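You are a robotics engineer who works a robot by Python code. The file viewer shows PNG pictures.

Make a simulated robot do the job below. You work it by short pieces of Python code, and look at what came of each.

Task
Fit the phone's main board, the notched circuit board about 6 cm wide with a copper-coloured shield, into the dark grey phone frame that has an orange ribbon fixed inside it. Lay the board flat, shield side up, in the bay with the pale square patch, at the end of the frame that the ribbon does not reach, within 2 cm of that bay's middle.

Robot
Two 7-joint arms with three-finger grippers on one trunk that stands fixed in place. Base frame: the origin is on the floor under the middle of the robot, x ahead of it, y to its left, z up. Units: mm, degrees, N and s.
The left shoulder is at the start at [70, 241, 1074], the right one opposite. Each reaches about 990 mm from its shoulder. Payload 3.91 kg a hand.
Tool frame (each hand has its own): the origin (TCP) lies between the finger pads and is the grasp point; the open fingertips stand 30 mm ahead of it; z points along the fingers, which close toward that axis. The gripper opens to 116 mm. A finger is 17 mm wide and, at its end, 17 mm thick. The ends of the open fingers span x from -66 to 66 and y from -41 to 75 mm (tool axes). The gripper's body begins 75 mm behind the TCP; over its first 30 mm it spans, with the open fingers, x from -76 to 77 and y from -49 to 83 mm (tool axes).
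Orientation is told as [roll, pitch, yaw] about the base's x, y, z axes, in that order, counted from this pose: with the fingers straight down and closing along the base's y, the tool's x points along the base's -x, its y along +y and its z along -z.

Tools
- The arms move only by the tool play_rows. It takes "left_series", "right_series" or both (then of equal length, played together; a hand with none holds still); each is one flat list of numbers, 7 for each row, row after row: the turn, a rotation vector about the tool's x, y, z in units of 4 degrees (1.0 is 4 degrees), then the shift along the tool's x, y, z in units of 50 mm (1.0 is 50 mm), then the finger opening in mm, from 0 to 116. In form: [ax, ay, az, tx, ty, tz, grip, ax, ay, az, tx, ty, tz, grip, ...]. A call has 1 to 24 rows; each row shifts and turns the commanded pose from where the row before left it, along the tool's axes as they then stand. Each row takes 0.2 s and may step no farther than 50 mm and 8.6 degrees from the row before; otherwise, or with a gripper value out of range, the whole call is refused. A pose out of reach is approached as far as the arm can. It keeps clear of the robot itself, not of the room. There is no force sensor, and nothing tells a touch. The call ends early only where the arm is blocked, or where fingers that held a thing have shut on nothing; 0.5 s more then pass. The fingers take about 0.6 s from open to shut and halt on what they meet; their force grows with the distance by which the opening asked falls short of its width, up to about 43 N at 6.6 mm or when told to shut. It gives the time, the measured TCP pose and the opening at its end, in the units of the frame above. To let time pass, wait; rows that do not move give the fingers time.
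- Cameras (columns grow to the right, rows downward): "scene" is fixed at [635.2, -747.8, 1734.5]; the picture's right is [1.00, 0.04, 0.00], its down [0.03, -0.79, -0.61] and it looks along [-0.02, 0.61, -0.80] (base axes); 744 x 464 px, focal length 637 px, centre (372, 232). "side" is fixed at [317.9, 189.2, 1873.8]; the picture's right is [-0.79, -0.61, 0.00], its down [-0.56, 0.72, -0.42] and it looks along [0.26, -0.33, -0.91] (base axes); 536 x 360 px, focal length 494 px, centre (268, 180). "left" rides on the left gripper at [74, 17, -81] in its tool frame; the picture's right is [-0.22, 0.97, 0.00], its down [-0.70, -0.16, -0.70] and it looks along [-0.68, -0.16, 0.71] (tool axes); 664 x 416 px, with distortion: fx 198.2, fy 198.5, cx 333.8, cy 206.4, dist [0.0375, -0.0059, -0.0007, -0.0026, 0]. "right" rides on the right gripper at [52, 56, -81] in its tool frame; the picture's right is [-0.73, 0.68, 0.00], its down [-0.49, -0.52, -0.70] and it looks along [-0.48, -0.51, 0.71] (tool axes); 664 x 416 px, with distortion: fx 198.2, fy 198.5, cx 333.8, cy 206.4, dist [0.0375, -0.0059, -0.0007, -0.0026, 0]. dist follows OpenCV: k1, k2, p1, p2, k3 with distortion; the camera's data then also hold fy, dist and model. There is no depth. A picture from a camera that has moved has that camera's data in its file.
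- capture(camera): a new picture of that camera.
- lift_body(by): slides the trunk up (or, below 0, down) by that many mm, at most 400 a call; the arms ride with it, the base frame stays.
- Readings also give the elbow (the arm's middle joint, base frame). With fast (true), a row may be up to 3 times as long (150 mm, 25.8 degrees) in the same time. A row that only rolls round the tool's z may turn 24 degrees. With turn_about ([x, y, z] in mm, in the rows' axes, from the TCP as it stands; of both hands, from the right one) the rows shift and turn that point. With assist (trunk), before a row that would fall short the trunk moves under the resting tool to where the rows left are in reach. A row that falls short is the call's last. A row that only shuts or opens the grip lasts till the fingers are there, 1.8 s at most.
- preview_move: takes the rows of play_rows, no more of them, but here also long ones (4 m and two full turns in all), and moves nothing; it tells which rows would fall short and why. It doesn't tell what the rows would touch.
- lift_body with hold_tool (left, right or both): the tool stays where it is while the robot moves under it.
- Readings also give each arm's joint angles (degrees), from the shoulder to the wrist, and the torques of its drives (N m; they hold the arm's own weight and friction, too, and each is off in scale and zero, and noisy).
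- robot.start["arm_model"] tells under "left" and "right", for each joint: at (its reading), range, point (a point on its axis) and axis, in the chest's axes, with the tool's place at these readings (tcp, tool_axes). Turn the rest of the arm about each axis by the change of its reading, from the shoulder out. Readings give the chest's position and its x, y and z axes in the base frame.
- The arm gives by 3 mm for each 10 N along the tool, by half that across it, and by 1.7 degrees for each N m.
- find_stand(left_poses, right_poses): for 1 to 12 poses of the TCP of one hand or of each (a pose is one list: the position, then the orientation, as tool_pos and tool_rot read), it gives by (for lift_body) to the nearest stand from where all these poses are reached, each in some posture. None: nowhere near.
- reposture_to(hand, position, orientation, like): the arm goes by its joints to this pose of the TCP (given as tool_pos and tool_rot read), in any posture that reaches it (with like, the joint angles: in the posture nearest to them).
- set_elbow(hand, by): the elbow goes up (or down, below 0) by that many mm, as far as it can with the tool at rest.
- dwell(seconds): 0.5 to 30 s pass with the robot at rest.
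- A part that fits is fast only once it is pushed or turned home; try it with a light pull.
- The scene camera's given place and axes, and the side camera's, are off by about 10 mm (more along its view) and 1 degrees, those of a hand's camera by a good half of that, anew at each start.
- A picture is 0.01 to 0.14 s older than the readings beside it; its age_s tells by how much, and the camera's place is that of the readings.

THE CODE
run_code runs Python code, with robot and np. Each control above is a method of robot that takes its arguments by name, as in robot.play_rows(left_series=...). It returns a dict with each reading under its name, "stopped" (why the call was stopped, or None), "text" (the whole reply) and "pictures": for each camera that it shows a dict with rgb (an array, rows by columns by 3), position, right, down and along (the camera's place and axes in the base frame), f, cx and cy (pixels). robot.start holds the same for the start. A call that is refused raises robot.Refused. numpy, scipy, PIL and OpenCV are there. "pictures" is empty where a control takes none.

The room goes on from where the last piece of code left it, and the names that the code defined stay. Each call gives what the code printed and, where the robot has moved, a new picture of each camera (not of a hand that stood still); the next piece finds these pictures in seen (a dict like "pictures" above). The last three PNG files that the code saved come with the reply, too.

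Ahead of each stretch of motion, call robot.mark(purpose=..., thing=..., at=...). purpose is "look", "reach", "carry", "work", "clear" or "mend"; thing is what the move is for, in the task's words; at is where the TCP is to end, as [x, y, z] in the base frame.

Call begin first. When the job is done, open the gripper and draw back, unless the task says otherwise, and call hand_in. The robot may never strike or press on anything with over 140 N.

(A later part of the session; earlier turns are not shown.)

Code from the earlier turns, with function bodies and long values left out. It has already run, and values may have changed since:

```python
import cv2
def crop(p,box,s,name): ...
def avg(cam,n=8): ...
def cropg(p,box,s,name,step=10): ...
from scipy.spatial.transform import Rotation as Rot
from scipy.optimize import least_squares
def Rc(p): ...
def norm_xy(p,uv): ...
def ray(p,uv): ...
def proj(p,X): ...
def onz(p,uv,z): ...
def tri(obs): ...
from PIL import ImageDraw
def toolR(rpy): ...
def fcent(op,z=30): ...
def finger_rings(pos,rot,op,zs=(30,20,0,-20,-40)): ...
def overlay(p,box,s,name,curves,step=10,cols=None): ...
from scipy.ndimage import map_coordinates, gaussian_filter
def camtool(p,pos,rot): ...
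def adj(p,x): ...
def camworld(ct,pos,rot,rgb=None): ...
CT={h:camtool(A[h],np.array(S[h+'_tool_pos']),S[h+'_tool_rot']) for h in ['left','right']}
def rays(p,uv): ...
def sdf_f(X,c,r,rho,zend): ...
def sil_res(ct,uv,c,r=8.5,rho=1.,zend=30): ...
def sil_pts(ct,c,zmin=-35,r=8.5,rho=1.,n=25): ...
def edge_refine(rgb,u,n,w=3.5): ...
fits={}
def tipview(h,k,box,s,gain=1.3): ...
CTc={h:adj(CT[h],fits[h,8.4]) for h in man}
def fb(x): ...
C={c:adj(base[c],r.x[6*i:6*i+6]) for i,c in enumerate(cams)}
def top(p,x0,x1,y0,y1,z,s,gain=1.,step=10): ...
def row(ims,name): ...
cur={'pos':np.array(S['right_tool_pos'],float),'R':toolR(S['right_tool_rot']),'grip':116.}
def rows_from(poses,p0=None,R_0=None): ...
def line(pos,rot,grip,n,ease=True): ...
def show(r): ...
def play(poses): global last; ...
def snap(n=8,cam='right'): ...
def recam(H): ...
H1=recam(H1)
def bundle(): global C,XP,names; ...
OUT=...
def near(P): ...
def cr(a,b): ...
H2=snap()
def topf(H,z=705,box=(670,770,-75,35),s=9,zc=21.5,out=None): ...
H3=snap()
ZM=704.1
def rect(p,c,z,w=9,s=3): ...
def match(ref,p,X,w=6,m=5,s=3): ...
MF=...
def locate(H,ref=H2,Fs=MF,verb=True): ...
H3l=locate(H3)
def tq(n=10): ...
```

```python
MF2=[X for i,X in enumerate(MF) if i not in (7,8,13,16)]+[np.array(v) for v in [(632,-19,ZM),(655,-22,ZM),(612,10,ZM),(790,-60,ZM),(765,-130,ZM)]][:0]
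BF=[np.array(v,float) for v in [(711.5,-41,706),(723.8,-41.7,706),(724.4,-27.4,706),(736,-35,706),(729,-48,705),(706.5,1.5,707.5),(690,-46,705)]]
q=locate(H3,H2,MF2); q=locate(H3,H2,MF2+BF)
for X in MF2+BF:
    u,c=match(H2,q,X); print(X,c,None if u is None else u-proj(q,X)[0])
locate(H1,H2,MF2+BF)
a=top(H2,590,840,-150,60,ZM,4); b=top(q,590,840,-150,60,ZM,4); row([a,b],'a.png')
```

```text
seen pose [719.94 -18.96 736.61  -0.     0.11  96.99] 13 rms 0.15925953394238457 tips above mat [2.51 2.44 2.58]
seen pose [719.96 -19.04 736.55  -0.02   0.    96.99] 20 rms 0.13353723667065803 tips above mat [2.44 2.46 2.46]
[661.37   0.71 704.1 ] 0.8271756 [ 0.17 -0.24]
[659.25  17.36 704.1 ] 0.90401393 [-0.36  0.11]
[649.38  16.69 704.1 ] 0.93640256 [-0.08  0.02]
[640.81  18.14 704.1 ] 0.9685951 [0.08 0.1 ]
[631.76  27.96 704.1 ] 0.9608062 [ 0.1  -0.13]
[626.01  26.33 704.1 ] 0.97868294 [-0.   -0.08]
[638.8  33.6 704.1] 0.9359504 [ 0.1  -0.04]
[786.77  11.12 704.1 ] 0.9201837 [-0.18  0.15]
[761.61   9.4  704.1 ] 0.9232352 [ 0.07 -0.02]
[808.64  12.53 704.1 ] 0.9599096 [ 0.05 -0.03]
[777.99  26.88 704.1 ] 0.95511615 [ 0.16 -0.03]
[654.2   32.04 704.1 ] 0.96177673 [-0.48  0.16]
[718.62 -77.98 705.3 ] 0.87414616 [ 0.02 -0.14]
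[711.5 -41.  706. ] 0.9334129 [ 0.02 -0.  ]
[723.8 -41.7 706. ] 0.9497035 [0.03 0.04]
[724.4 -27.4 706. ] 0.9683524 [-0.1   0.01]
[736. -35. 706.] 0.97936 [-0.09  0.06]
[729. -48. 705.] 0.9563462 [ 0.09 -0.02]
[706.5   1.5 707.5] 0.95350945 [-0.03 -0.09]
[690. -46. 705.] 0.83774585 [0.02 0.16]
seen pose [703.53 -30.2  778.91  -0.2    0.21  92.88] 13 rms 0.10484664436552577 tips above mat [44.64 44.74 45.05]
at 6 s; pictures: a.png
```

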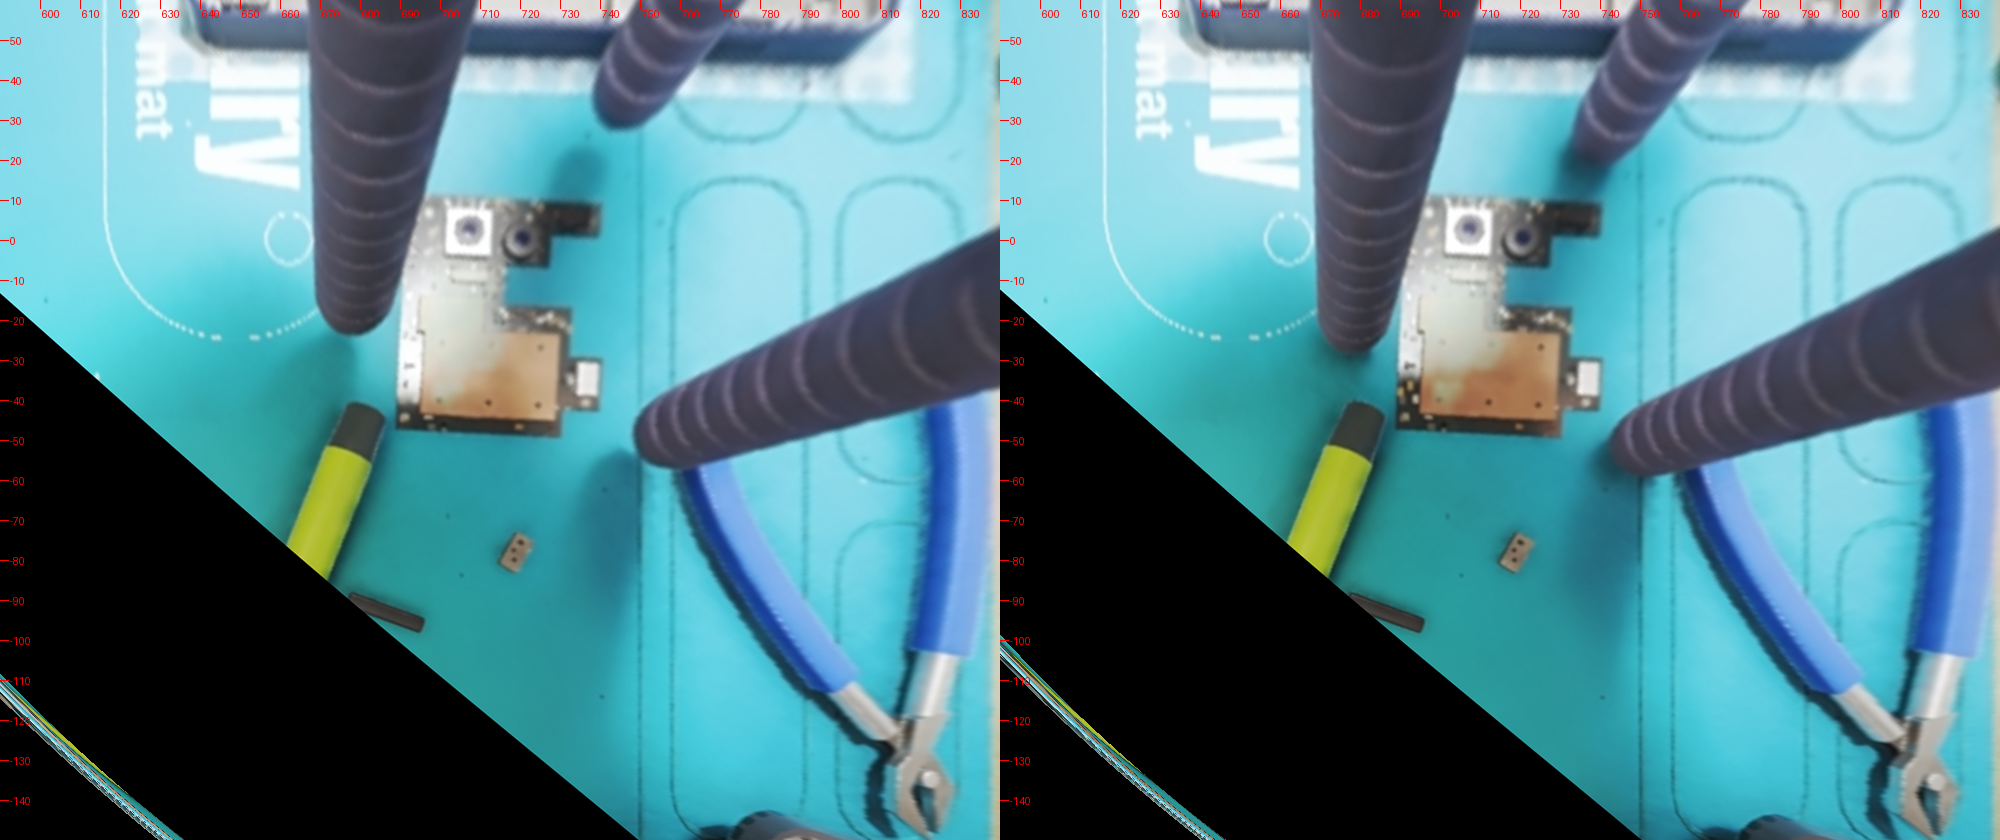

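```python
play(line([721.4,-20.0,729],[0.2,-0.1,97],68,1))
H4=snap(); print(H4['tp'],H4['tr'])
H4l=locate(H4,H2,MF2+BF)
cropg(H4,(230,90,450,240),6,'a.png')
```

```text
t 6.8
stopped None
right_tool_pos [720.2, -20.3, 734.6]
right_tool_rot [0.0, -0.1, 96.9]
right_opening 67.5
right_joint angles [108.3, -5.2, 28.5, 59.6, -14.2, -64.2, -45.8]
right_joint torques [26.19, 2.68, 3.64, -7.76, 0.45, -0.12, -0.36]
right_elbow [426.5, -190.7, 1162.0]
chest position [5.7, -0.1, 1074.9]
[720.29 -19.2  734.92] [-0.08 -0.06 97.05]
seen pose [719.55 -19.45 735.15  -0.2   -0.03  97.01] 19 rms 0.11071999086670128 tips above mat [0.9  1.15 1.1 ]
at 7 s; pictures: scene, side, a.png
```

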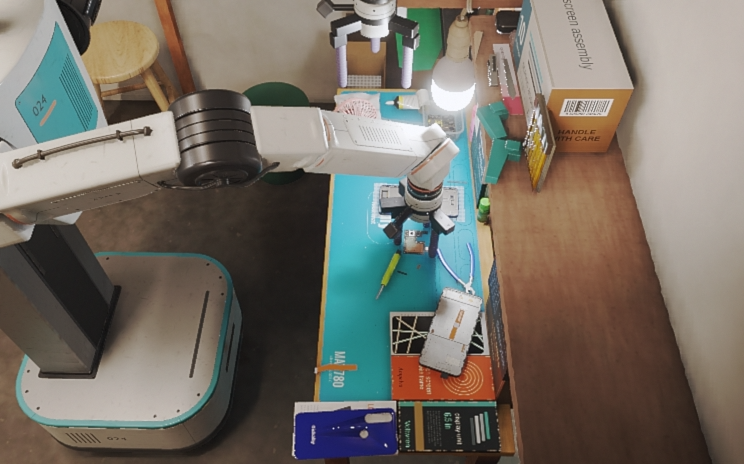

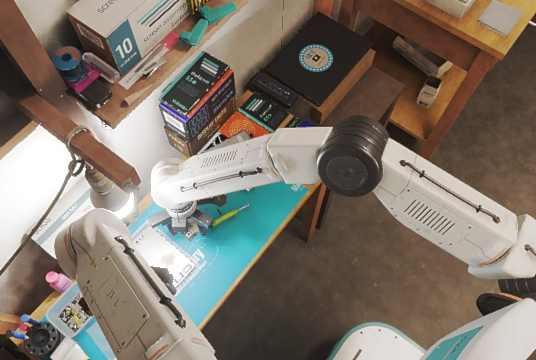

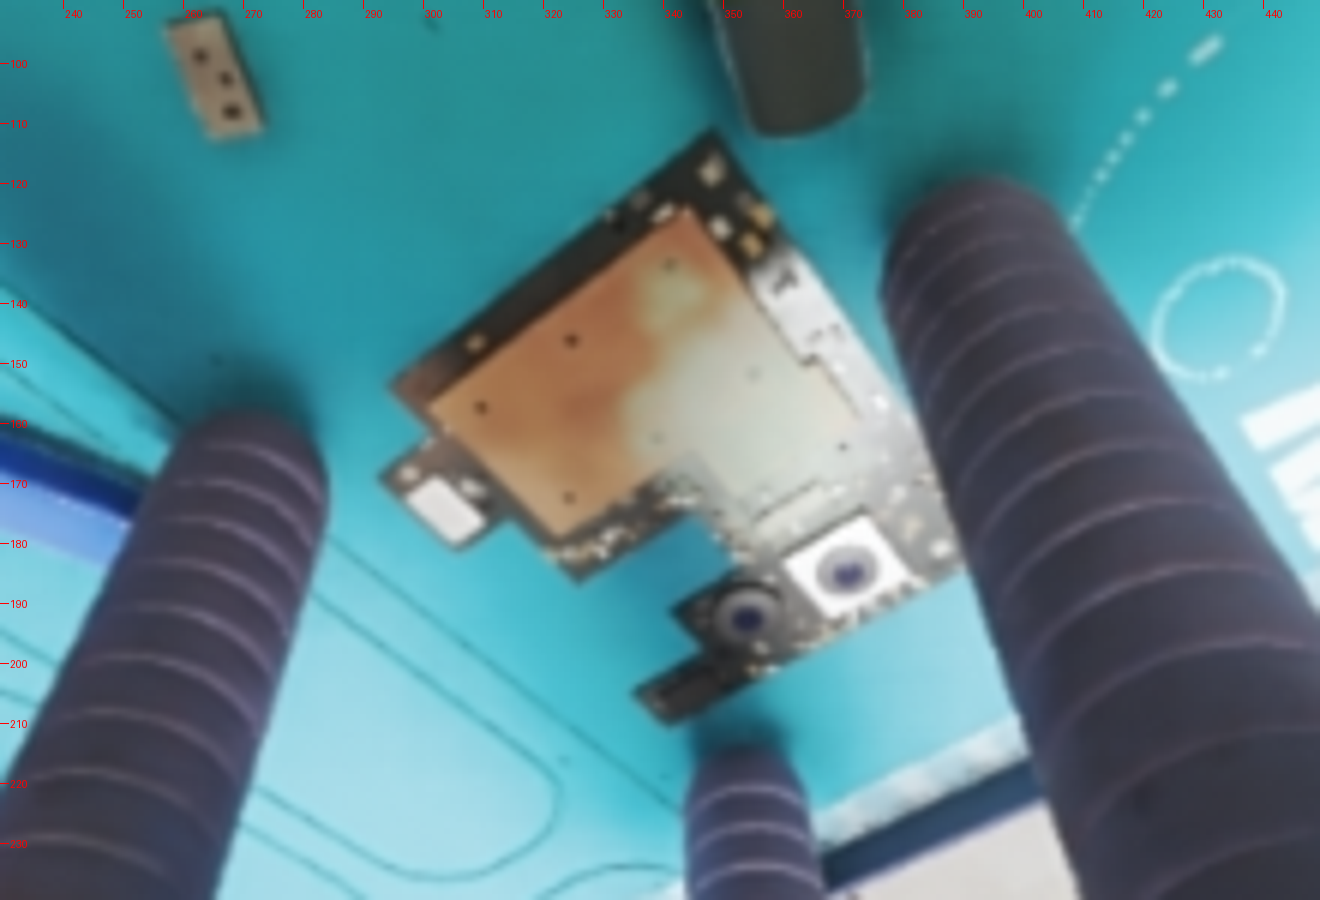

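```python
def grip(gs):
    return play([(cur['pos'],cur['R'],g) for g in gs])
grip([59,50])
H5=snap(); print(H5['tp'],H5['tr'])
H5l=locate(H5,H2,MF2)
topf(H5l,705.5,out=OUT).save('b.png')
cropg(H5,(230,90,450,240),6,'a.png')
```

```text
t 8.2
stopped None
right_tool_pos [720.7, -19.9, 735.5]
right_tool_rot [0.0, 0.1, 96.9]
right_opening 50.4
right_joint angles [108.3, -5.3, 28.5, 59.4, -14.0, -64.5, -45.7]
right_joint torques [25.29, 2.32, 3.32, -7.31, 0.27, 0.56, -0.31]
right_elbow [425.7, -188.4, 1161.7]
chest position [4.8, 1.8, 1074.0]
[718.49 -18.11 735.41] [-0.16  0.15 97.01]
seen pose [719.68 -19.38 736.92  -0.11   0.24  96.93] 12 rms 0.11963536333155374 tips above mat [2.76 2.73 2.98]
at 8 s; pictures: scene, right, side, b.png, a.png
```

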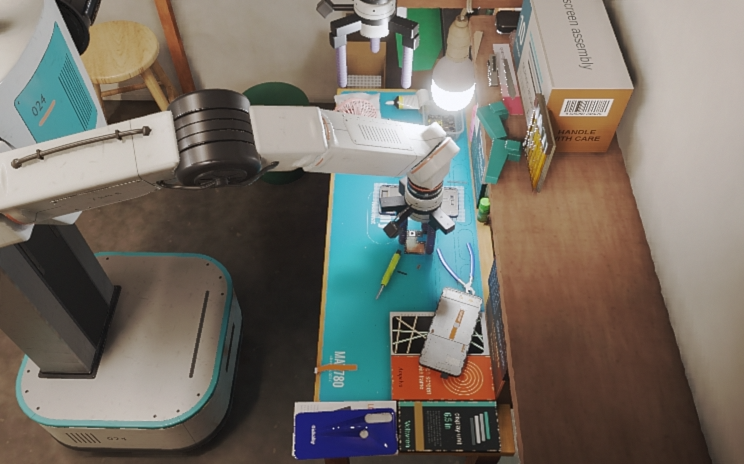

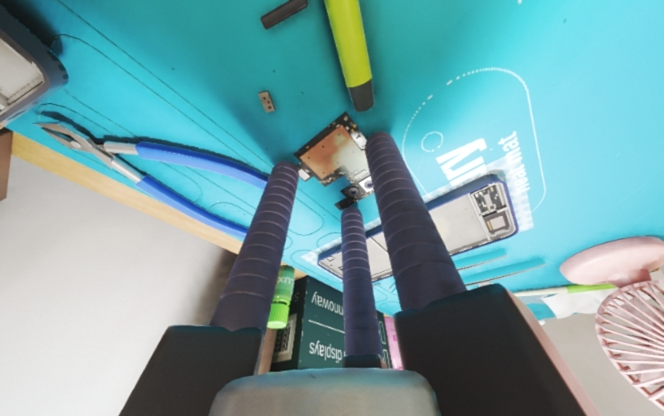

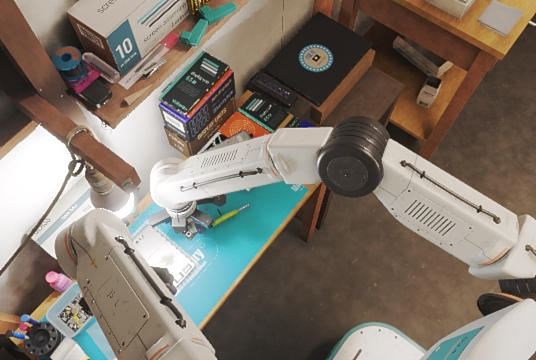

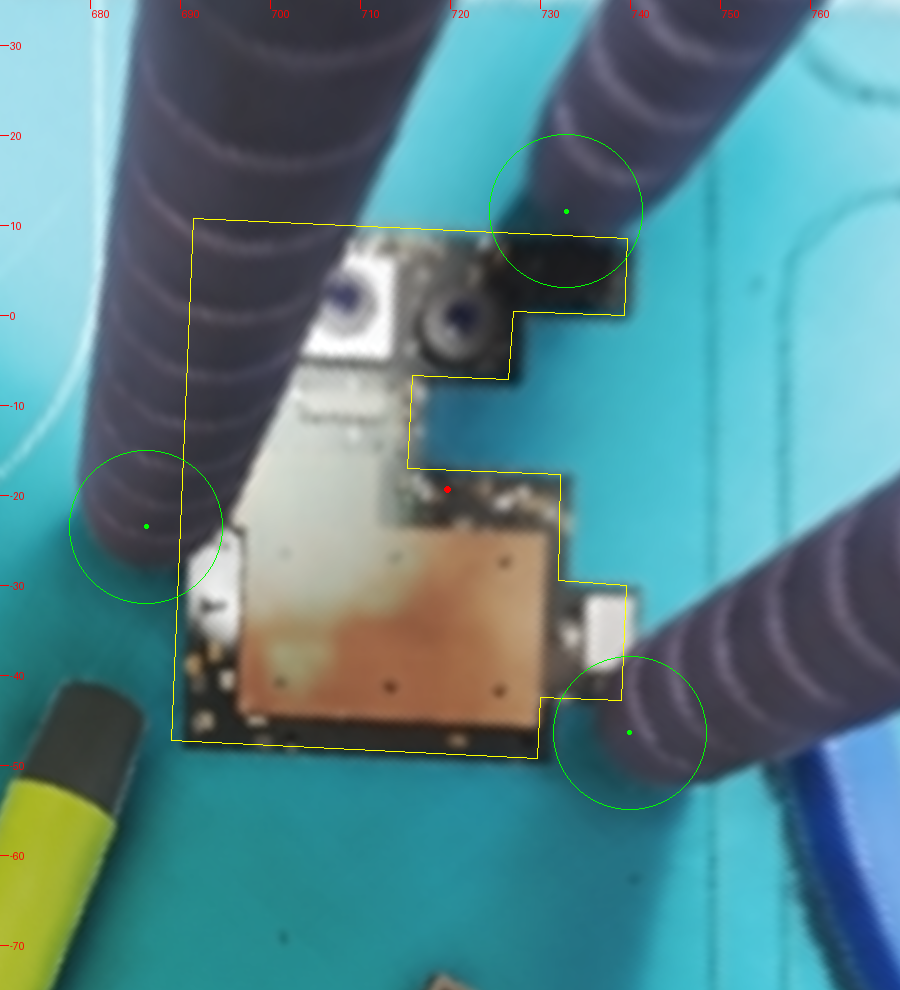

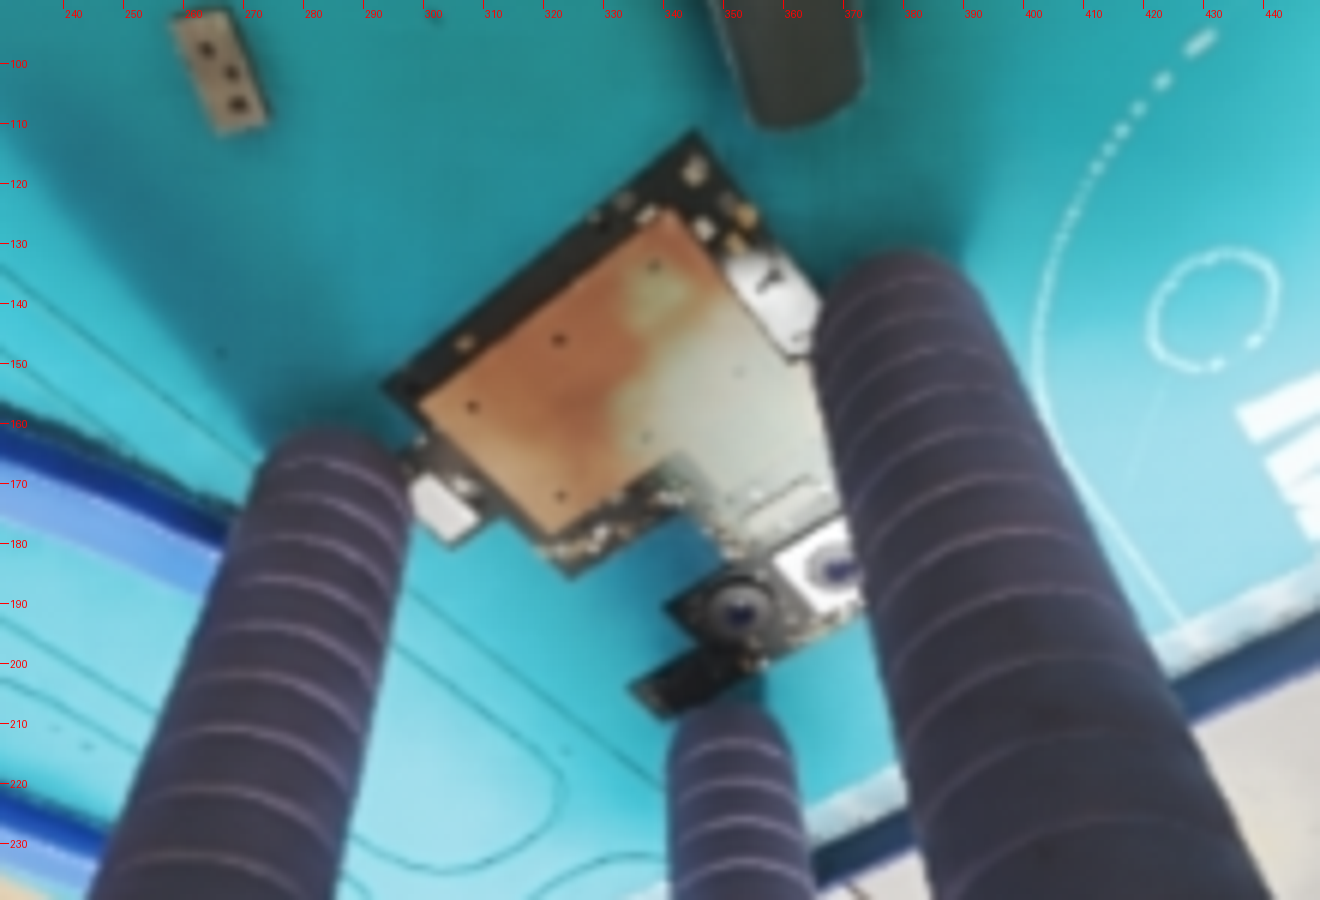

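```python
BF2=[np.array(v,float) for v in [(711.5,-41,706.5),(723.8,-41.7,706.5),(724.4,-27.4,706.5),(729,-48,705),(692,-45,705),(719,-1,707),(730,-20,705),(700,-45,705.5),(727,-5,705),(737,2,705),(715,-18,705),(736,-32,705.5)]]
for X in BF2:
    u,c=match(H4l,H5l,X,w=4); print(X,round(float(c),2),None if u is None else onz(H5l,u,X[2])-X)
for H in (H2,H4,H5):
    out=[]
    for k in range(3):
        c=fcent(H['op'])[k]
        u,n=sil_pts(adj(CT['right'],fits['right',0.5]),c,zmin=-25); e,ok=edge_refine(H['rgb'],u,n)
        r=least_squares(lambda x: sil_res(CTc['right'],e[ok],c*(1+x[0]/np.linalg.norm(c[:2])),8.38,8.38,30+x[1]),[0,0],loss='soft_l1',f_scale=.4,jac='3-point'); out.append(r.x)
    print(H['op'],np.array(out).ravel())
def gam(H,g=.6):
    p=dict(H); p['rgb']=(255*(H['rgb']/255.)**g).astype(np.uint8); return p
cropg(gam(H4),(280,100,400,220),10,'a.png'); cropg(gam(H5),(265,100,400,220),10,'b.png')
```

```text
[711.5 -41.  706.5] 0.68 [ 1.7  -0.66  0.  ]
[723.8 -41.7 706.5] 0.78 [ 1.58 -0.55  0.  ]
[724.4 -27.4 706.5] 0.94 [ 1.7  -0.04  0.  ]
[729. -48. 705.] 0.91 [ 1.63 -0.26  0.  ]
[692. -45. 705.] 0.94 [ 1.72 -0.41  0.  ]
[719.  -1. 707.] 0.83 [1.35 0.19 0.  ]
[730. -20. 705.] 0.95 [ 1.37 -0.12  0.  ]
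[700.  -45.  705.5] 0.92 [ 1.85 -0.45  0.  ]
[727.  -5. 705.] 0.94 [ 1.14 -0.15  0.  ]
[737.   2. 705.] 0.97 [1.12 0.07 0.  ]
[715. -18. 705.] 0.84 [ 1.34 -0.07  0.  ]
[736.  -32.  705.5] 0.95 [ 1.46 -0.    0.  ]
67.5 [ 0.09 -0.43  0.25 -0.44  0.2  -0.31]
67.5 [ 0.   -0.02  0.31  0.38  0.12  0.19]
50.4 [ 0.02  0.04  0.08 -0.03  0.13 -0.  ]
at 8 s; pictures: a.png, b.png
```

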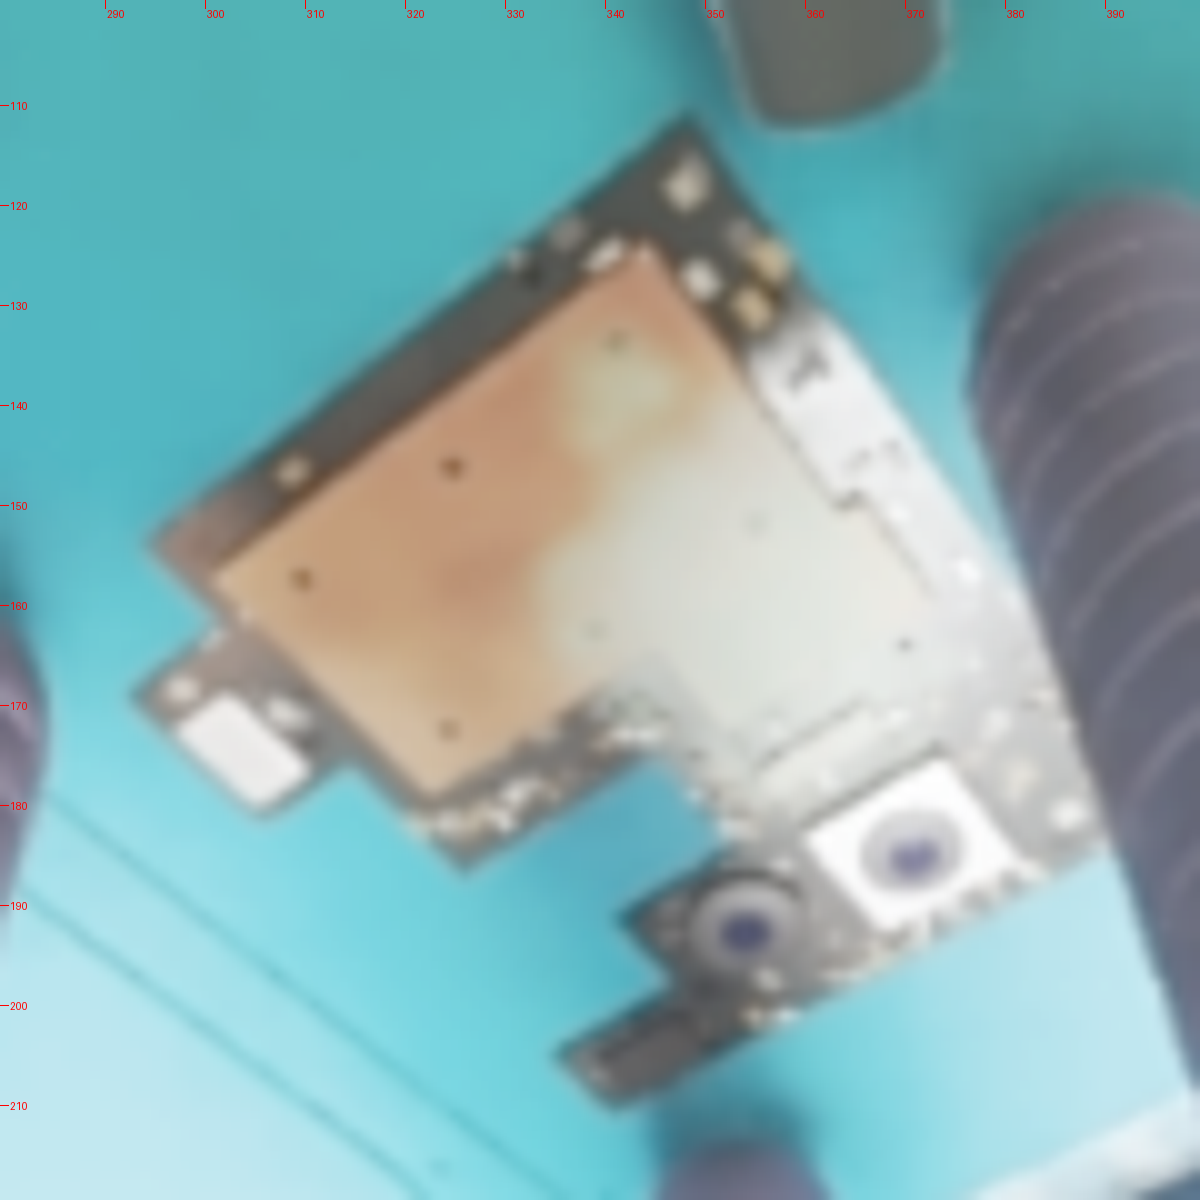

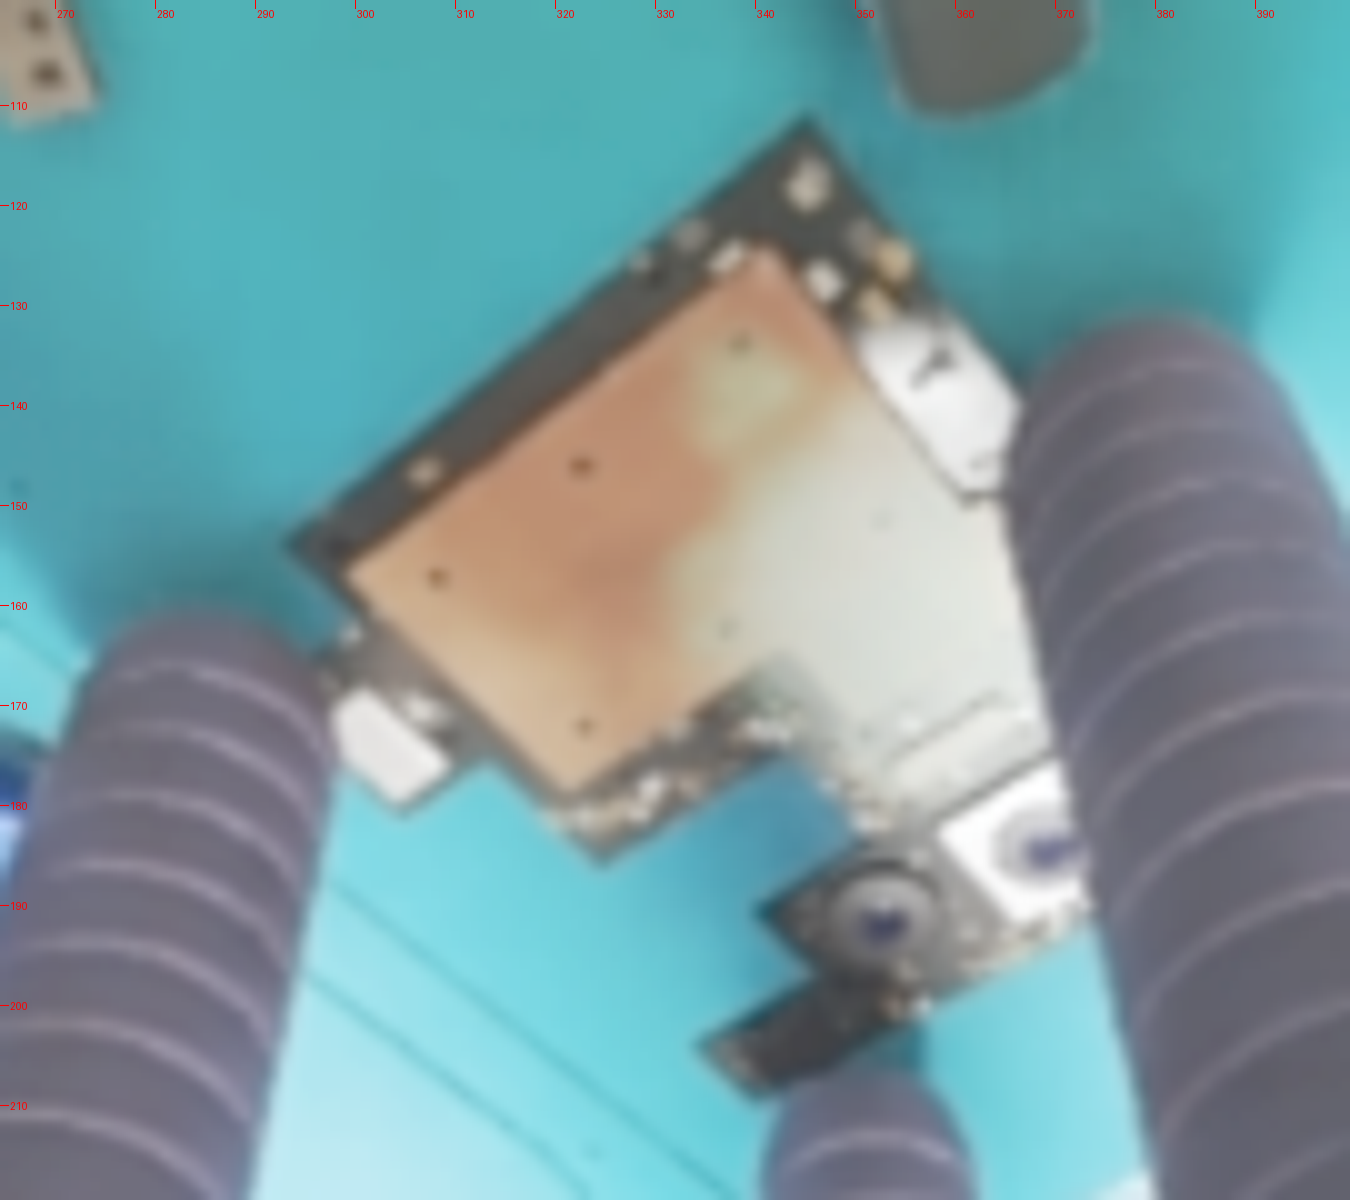

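```python
def blob(H,uv,w=3):
    g=H['rgb'].astype(float).mean(2); u0,v0=int(round(uv[0])),int(round(uv[1]))
    U,V=np.meshgrid(np.arange(u0-w,u0+w+1),np.arange(v0-w,v0+w+1)); Z=g[V,U]
    f=lambda x:(x[2]*np.exp(-((U-x[0])**2+(V-x[1])**2)/(2*x[3]**2))+x[4]+x[5]*(U-u0)+x[6]*(V-v0)-Z).ravel()
    return least_squares(f,[uv[0],uv[1],g[v0,u0]-Z.mean(),1.2,Z.mean(),0,0]).x[:2]
BL=[((348.1,117.9),(345.3,117.9),706),((341.3,133.5),(338.6,133.8),707.3),((324.8,146.1),(322.6,146.1),707.3),((309.7,157.3),(308.2,157.1),707.3),((324.4,172.3),(322.9,172.1),707.3),((339.1,162.4),(337.3,162.3),707.3),((355,151.7),(352.7,151.3),707.3),((354,192.7),(352.9,191.8),709),((308.8,146.5),(306.9,146.6),706),((339,206.5),(337.8,205.7),706)]
XA=[];UB=[]
for a,b,z in BL:
    a=blob(H4,a); b=blob(H5,b); X=onz(H4l,a,z); XA.append(X); UB.append(b); print(X,onz(H5l,b,z)-X)
XA=np.array(XA); c0=np.array([712,-20,706])
f=lambda x:(proj(H5l,(XA-c0)@Rot.from_rotvec(np.radians(x[3:])).as_matrix().T+c0+x[:3])-UB).ravel()
r=least_squares(f,np.zeros(6),loss='soft_l1',f_scale=.1); print(r.x,r.fun.std(),np.sqrt(np.diag(np.linalg.inv(r.jac.T@r.jac)))*r.fun.std())
row([top(C[c],490,760,-340,200,704,2.4,step=20) for c in ['scene','side','left']],'a.png')
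row([top(C['right'],490,620,-380,-150,704,6),top(C['H1'],490,620,-30,200,704,6),top(H2,490,620,-30,200,704,6)],'b.png')
```

```text
[691.06 -44.87 706.  ] [ 1.6  -0.41  0.  ]
[698.9  -41.28 707.3 ] [ 1.81 -0.22  0.  ]
[711.02 -41.75 707.3 ] [ 1.68 -0.24  0.  ]
[723.04 -42.36 707.3 ] [ 1.6  -0.07  0.  ]
[723.75 -28.35 707.3 ] [1.5  0.03 0.  ]
[711.6  -27.73 707.3 ] [ 1.63 -0.06  0.  ]
[699.62 -27.09 707.3 ] [ 1.59 -0.26  0.  ]
[718.31  -2.78 709.  ] [1.14 0.33 0.  ]
[718.94 -47.27 706.  ] [ 1.77 -0.26  0.  ]
[737.41   0.31 706.  ] [ 24.64 -93.29   0.  ]
[ 1.   -0.59  0.98 -0.14  1.48  0.78] 32.97101667487717 [ 70.81  54.82 134.01 136.71 214.26  67.33]
at 8 s; pictures: a.png
```

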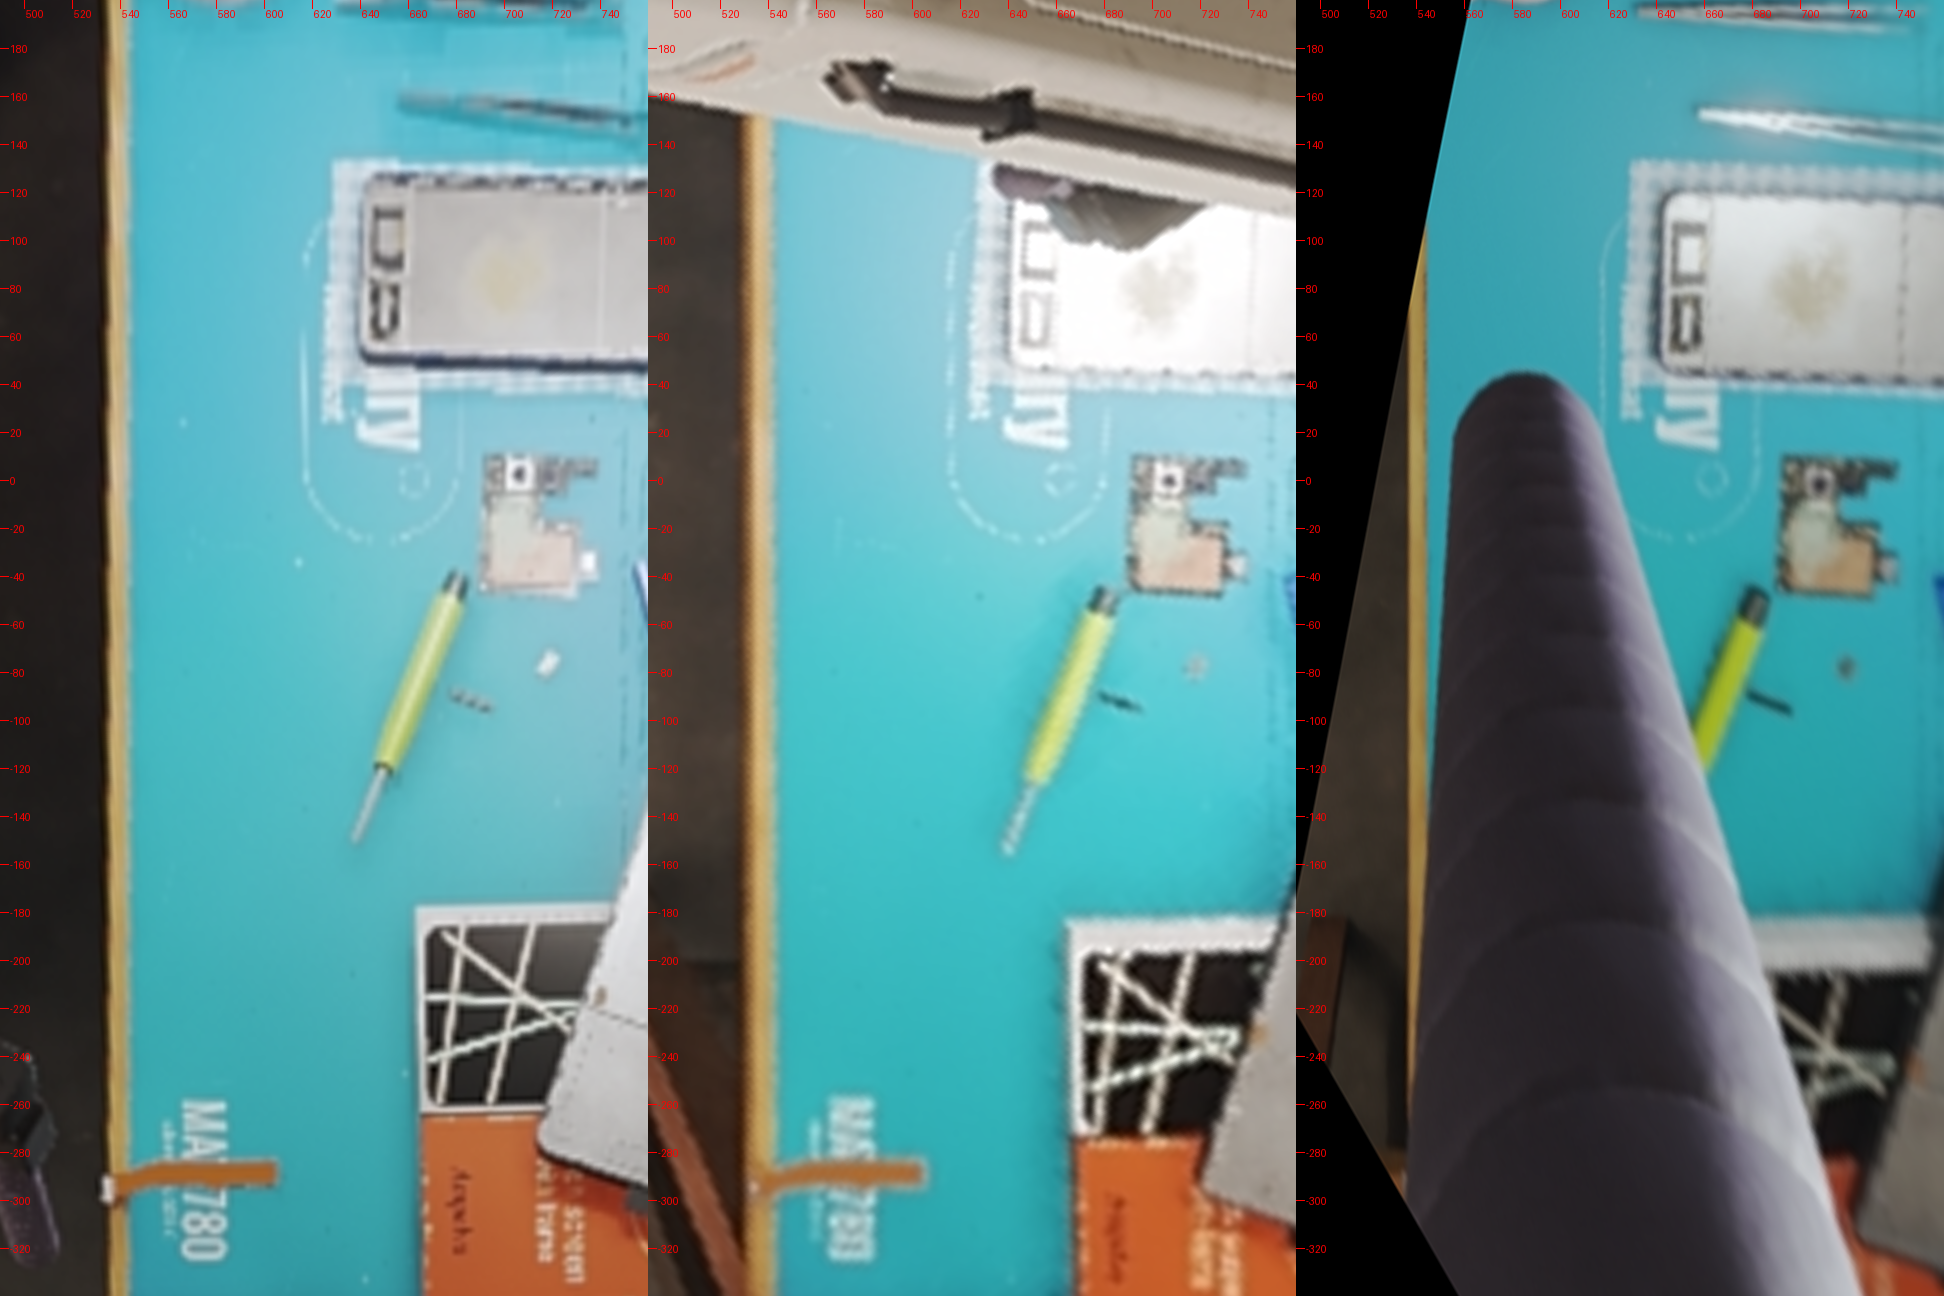

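```python
XA=XA[:9]; UB=np.array(UB)[:9]
r=least_squares(f,np.zeros(6),loss='soft_l1',f_scale=.1); print(r.x,r.fun.std(),np.sqrt(np.diag(np.linalg.inv(r.jac.T@r.jac)))*r.fun.std())
def edge_samples(poly,z,sp=1.5,mg=1.5):
    X=[];T=[];I=[]
    for i,(a,b) in enumerate(zip(poly,np.roll(poly,-1,0))):
        L=np.linalg.norm(b-a); t=(b-a)/L
        for s in np.arange(mg,L-mg+.01,sp): X.append(np.r_[a+t*s,z]); T.append(np.r_[t,0]); I.append(i)
    return np.array(X),np.array(T),np.array(I)
def vis(H,u,m=4):
    return np.min([sil_res(CTc['right'],u,c,8.4,8.4) for c in fcent(H['op'])],0)>m
def find_edges(H,X,T,w=3):
    u=proj(H,X); t=proj(H,X+T*.1)-u; t/=np.linalg.norm(t,axis=1)[:,None]; n=np.c_[-t[:,1],t[:,0]]
    e,ok=edge_refine(H['rgb'],u,n,w); return e,n,ok&vis(H,u)
EX,ET,EI=edge_samples(OUT,705.5)
e,n,ok=find_edges(H4l,EX,ET); EX4=np.array([onz(H4l,u,705.5) for u in e[ok]]); ET4=ET[ok]; EI4=EI[ok]
def mv(X,x): return (X-c0)@Rot.from_rotvec(np.radians(x[3:])).as_matrix().T+c0+x[:3]
x0=np.array([1.5,-.1,0,0,0,.6])
e,n,ok=find_edges(H5l,mv(EX4,x0),ET4)
g=lambda x:np.r_[((proj(H5l,mv(EX4,x))-e)*n).sum(1)[ok],f(x)]
r=least_squares(g,x0,loss='soft_l1',f_scale=.1); print(ok.sum(),r.x,r.fun.std(),np.sqrt(np.diag(np.linalg.inv(r.jac.T@r.jac)))*r.fun.std())
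row([top(C['right'],490,620,-380,-150,704,5),top(C['H1'],490,620,-30,200,704,5),top(H2,490,620,-30,200,704,5)],'b.png')
```

```text
[ 0.97 -0.52  1.02  0.41  1.39  0.99] 0.11892140465804169 [0.2  0.2  0.43 0.39 0.59 0.16]
94 [ 1.31 -0.29  0.19  0.08  0.43  0.66] 0.46177442263551366 [0.21 0.24 0.58 0.46 0.68 0.17]
at 8 s; pictures: b.png
```

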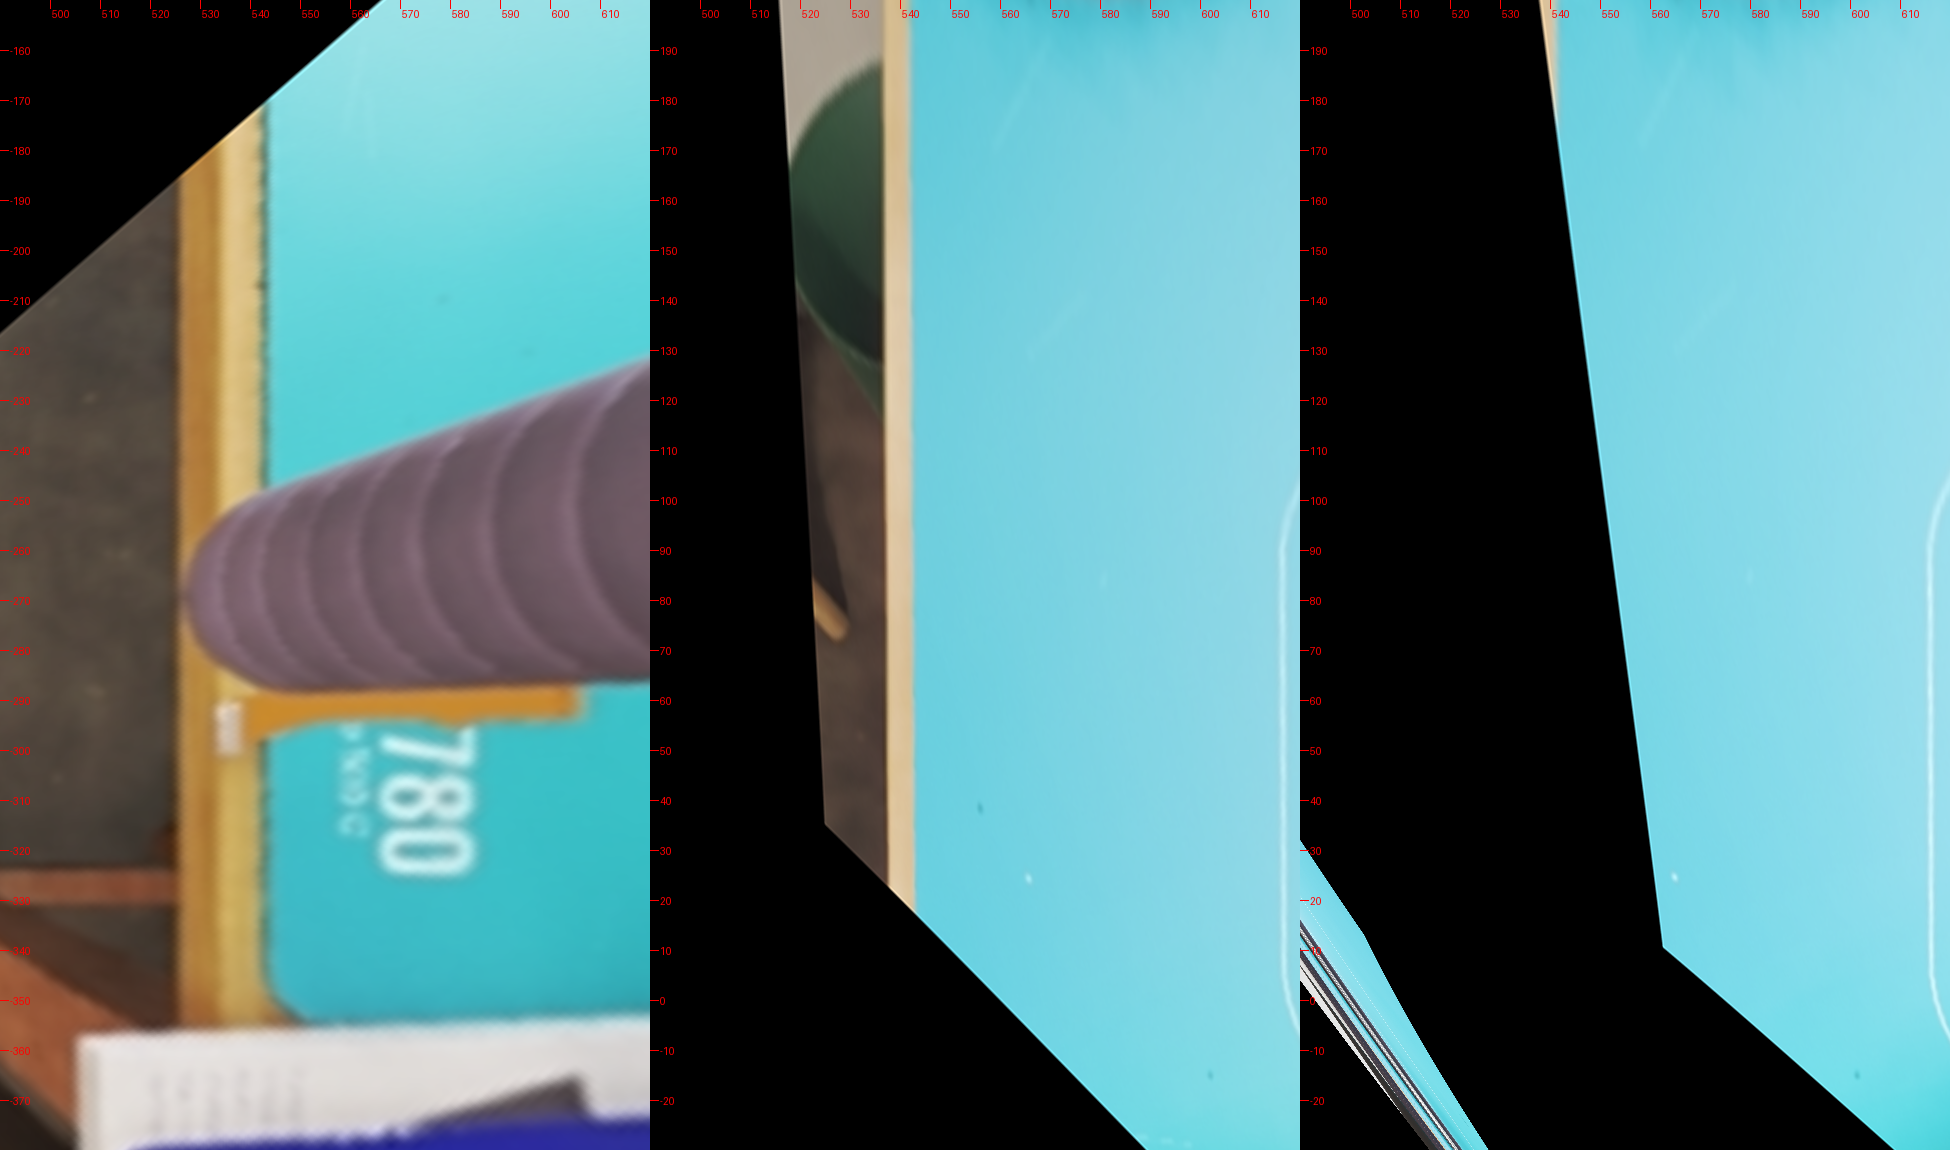

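```python
def edge_col(rgb,u,n,w=3.,gm=1.):
    im=(rgb/255.)**gm; s=np.arange(-w,w+.01,.1); out=[];ok=[]
    for p,m in zip(u,n):
        t=np.array([m[1],-m[0]]); good=True
        for it in range(2):
            prof=0
            for k in (-1,0,1):
                q=p+s[:,None]*m+k*t
                prof=prof+np.array([map_coordinates(im[...,c],[q[:,1],q[:,0]],order=1,mode='nearest') for c in range(3)]).T/3
            a=prof[:8].mean(0); b=prof[-8:].mean(0); fr=(prof-a)@(b-a)/((b-a)@(b-a))
            good=np.linalg.norm(b-a)>.15 and np.abs(prof-a-fr[:,None]*(b-a)).max()<.25*np.linalg.norm(b-a) and fr.min()>-.2 and fr.max()<1.2
            p=p+m*np.clip(w-np.trapezoid(fr,s),-2,2)
        out.append(p); ok.append(good)
    return np.array(out),np.array(ok)
def find_edges2(H,X,T,w=3,gm=1.):
    u=proj(H,X); t=proj(H,X+T*.1)-u; t/=np.linalg.norm(t,axis=1)[:,None]; n=np.c_[-t[:,1],t[:,0]]
    e,ok=edge_col(H['rgb'],u,n,w,gm); return e,n,ok&vis(H,u)
for gm in (1,2.2):
  for Hr in (H4l,locate(H3,H2,MF2,False),H2):
    e,n,ok=find_edges2(Hr,EX,ET,gm=gm); EX4=np.array([onz(Hr,u,705.5) for u in e[ok]]); ET4=ET[ok]; EI4=EI[ok]
    e,n,ok=find_edges2(H5l,mv(EX4,x0),ET4,gm=gm)
    g=lambda x:np.r_[((proj(H5l,mv(EX4,x))-e)*n).sum(1)[ok],f(x)]
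    r=least_squares(g,x0,loss='cauchy',f_scale=.15); print(gm,ok.sum(),r.x,r.fun.std(),np.sqrt(np.diag(np.linalg.inv(r.jac.T@r.jac)))*r.fun.std(),np.bincount(EI4[ok]))
```

```text
1 75 [ 1.23 -0.42  0.47 -0.08  0.64  0.63] 0.2805120009976979 [0.17 0.19 0.44 0.37 0.5  0.13] [25  2  0  0  1  4  6  5  6  4  7  3  6  6]
1 79 [ 1.2  -0.52  0.52 -0.13  0.83  0.66] 0.28164907504400394 [0.17 0.18 0.43 0.38 0.47 0.14] [26  2  0  0  1  5  6  5  6  4  7  3  7  7]
1 77 [ 1.15 -0.53  0.55 -0.2   0.73  0.61] 0.2811868977565951 [0.17 0.18 0.44 0.39 0.48 0.13] [25  2  0  0  0  5  5  5  6  4  7  3  7  8]
2.2 76 [ 1.16 -0.52  0.69 -0.16  0.72  0.62] 0.4022900483180163 [0.25 0.25 0.59 0.52 0.62 0.2 ] [26  0  0  0  1  6  8  5  6  3  7  3  7  4]
2.2 75 [ 1.15 -0.6   0.69 -0.15  0.88  0.64] 0.27369949616965195 [0.17 0.18 0.43 0.38 0.44 0.14] [26  0  0  0  1  6  7  5  6  3  7  3  8  3]
2.2 77 [ 1.14 -0.61  0.75 -0.22  0.88  0.6 ] 0.40145451559260914 [0.24 0.27 0.63 0.56 0.62 0.2 ] [26  0  0  0  1  6  7  5  5  3  7  3  9  5]
at 8 s; pictures: none, as the robot has not moved
```

```python
def fit_outline(H,poly,z):
    X,T,I=edge_samples(poly,z,1.,1.5); e,n,ok=find_edges2(H,X,T)
    W=np.array([onz(H,u,z) for u in e]); N=np.c_[-T[:,1],T[:,0]]; off=((W-X)[:,:2]*N).sum(1)
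    return X,N,I,off,ok
OUT0=OUT.copy()
offs=[]
for H in (H2,H4l):
    X,N,I,off,ok=fit_outline(H,OUT0,705.2); offs.append([np.median(off[ok&(I==i)]) if (ok&(I==i)).any() else np.nan for i in range(14)])
print(np.array(offs))
def rot2(a): a=np.radians(a); return np.array([[np.cos(a),-np.sin(a)],[np.sin(a),np.cos(a)]])
LOC=(OUT0-OUT0[0])@rot2(-2.6); print(LOC)
def board_pose(H,x0,z=705.2):
    x=np.array(x0,float)
    for it in range(3):
        poly=LOC@rot2(x[2]).T+x[:2]; X,N,I,off,ok=fit_outline(H,poly,z); d=X[:,:2]-x[:2]
        J=np.c_[N,np.radians(cr(d,N))][ok]; r=least_squares(lambda y:J@y-off[ok],np.zeros(3),loss='soft_l1',f_scale=.2); x+=r.x
    print('board',x,ok.sum(),r.fun.std()); return x
bp=board_pose(H5l,[690.6,-47.7,-2])
OUT=LOC@rot2(bp[2]).T+bp[:2]
def closure(re,x0=(710.6,-27.8,67,27)):
    from scipy.optimize import minimize
    def cons(x):
        P=x[:2]+x[3]*np.array([[np.cos(a),np.sin(a)] for a in np.radians(x[2]+np.array([90,210,330]))])
        a=OUT; ab=np.roll(OUT,-1,0)-a; t=np.clip(((P[:,None]-a)*ab).sum(-1)/(ab*ab).sum(-1),0,1)
        return (np.linalg.norm(P[:,None]-a-t[...,None]*ab,axis=-1)-re).ravel()
    r=minimize(lambda x:x[3],np.array(x0)+[0,0,0,2],constraints=dict(type='ineq',fun=cons),method='SLSQP'); return r.x
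for re in (5.3,5.6,6,6.5,7): x=closure(re); print(re,x,'op',2*(x[3]-8.5))
```

```text
[[-0.39  0.05 -0.24  0.05   nan  0.01 -0.29 -0.21 -0.48 -0.63 -0.08  0.32  0.1  -0.27]
 [-0.48 -0.2  -0.35  0.29   nan  0.09 -0.37 -0.11 -0.55 -0.53 -0.1   0.06  0.2  -0.32]]
[[ 0.    0.  ]
 [40.75 -0.15]
 [40.74  6.65]
 [49.74  6.76]
 [49.76 19.58]
 [42.15 19.73]
 [41.91 31.53]
 [24.9  31.46]
 [24.93 41.77]
 [35.64 41.76]
 [35.8  49.37]
 [48.2  49.54]
 [48.12 58.04]
 [-0.13 58.05]]
board [690.45 -48.15  -2.04] 114 0.30849334827503416
5.3 [710.14 -29.46  71.19  25.45] op 33.90203165645782
5.6 [710.2  -28.87  68.96  26.14] op 35.28069119617667
6 [710.28 -28.4   67.37  26.9 ] op 36.796145258385415
6.5 [710.37 -27.99  66.21  27.73] op 38.46572750665647
7 [710.46 -27.69  65.51  28.5 ] op 39.992712904356765
at 8 s; pictures: none, as the robot has not moved
```

```python
robot.mark(purpose='mend',thing='main board',at=[710,-28,735])
def P_(x,y,z,yaw,g,rp=(0.2,-0.1)): return (np.array([x,y,z],float),toolR([rp[0],rp[1],yaw]),g)
play([P_(721.4,-20,737,97,50),P_(720,-21.3,743,92,50),P_(717.5,-23.6,744,84,46),P_(715,-26,744,76,46),P_(713,-28,743,70,46),P_(712.1,-28.8,740,66.5,46)])
H6=snap(); print(H6['tp'],H6['tr'])
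H6l=locate(H6,H2,MF2)
bp=board_pose(H6l,bp); OUT=LOC@rot2(bp[2]).T+bp[:2]; print(closure(6.3))
topf(H6l,705.2,out=OUT).save('b.png')
cropg(H6,(230,90,450,240),6,'a.png')
```

```text
t 9.8
stopped None
right_tool_pos [711.2, -28.8, 741.4]
right_tool_rot [0.3, 0.0, 66.6]
right_opening 46.3
right_joint angles [112.7, -7.5, 22.2, 63.9, -6.1, -60.6, -20.4]
right_joint torques [28.86, 3.36, 3.46, -9.5, 0.39, -0.04, -0.38]
right_elbow [420.9, -181.5, 1190.3]
chest position [5.2, 1.3, 1073.7]
[710.95 -27.54 742.27] [ 0.08  0.05 66.61]
seen pose [710.33 -28.36 742.97   0.43   0.01  66.87] 8 rms 0.1450226553906225 tips above mat [9.1  8.74 8.76]
board [690.1  -47.42  -2.37] 82 0.26439608943898407
[710.1  -27.51  66.28  27.41]
at 10 s; pictures: scene, right, side, b.png, a.png
```

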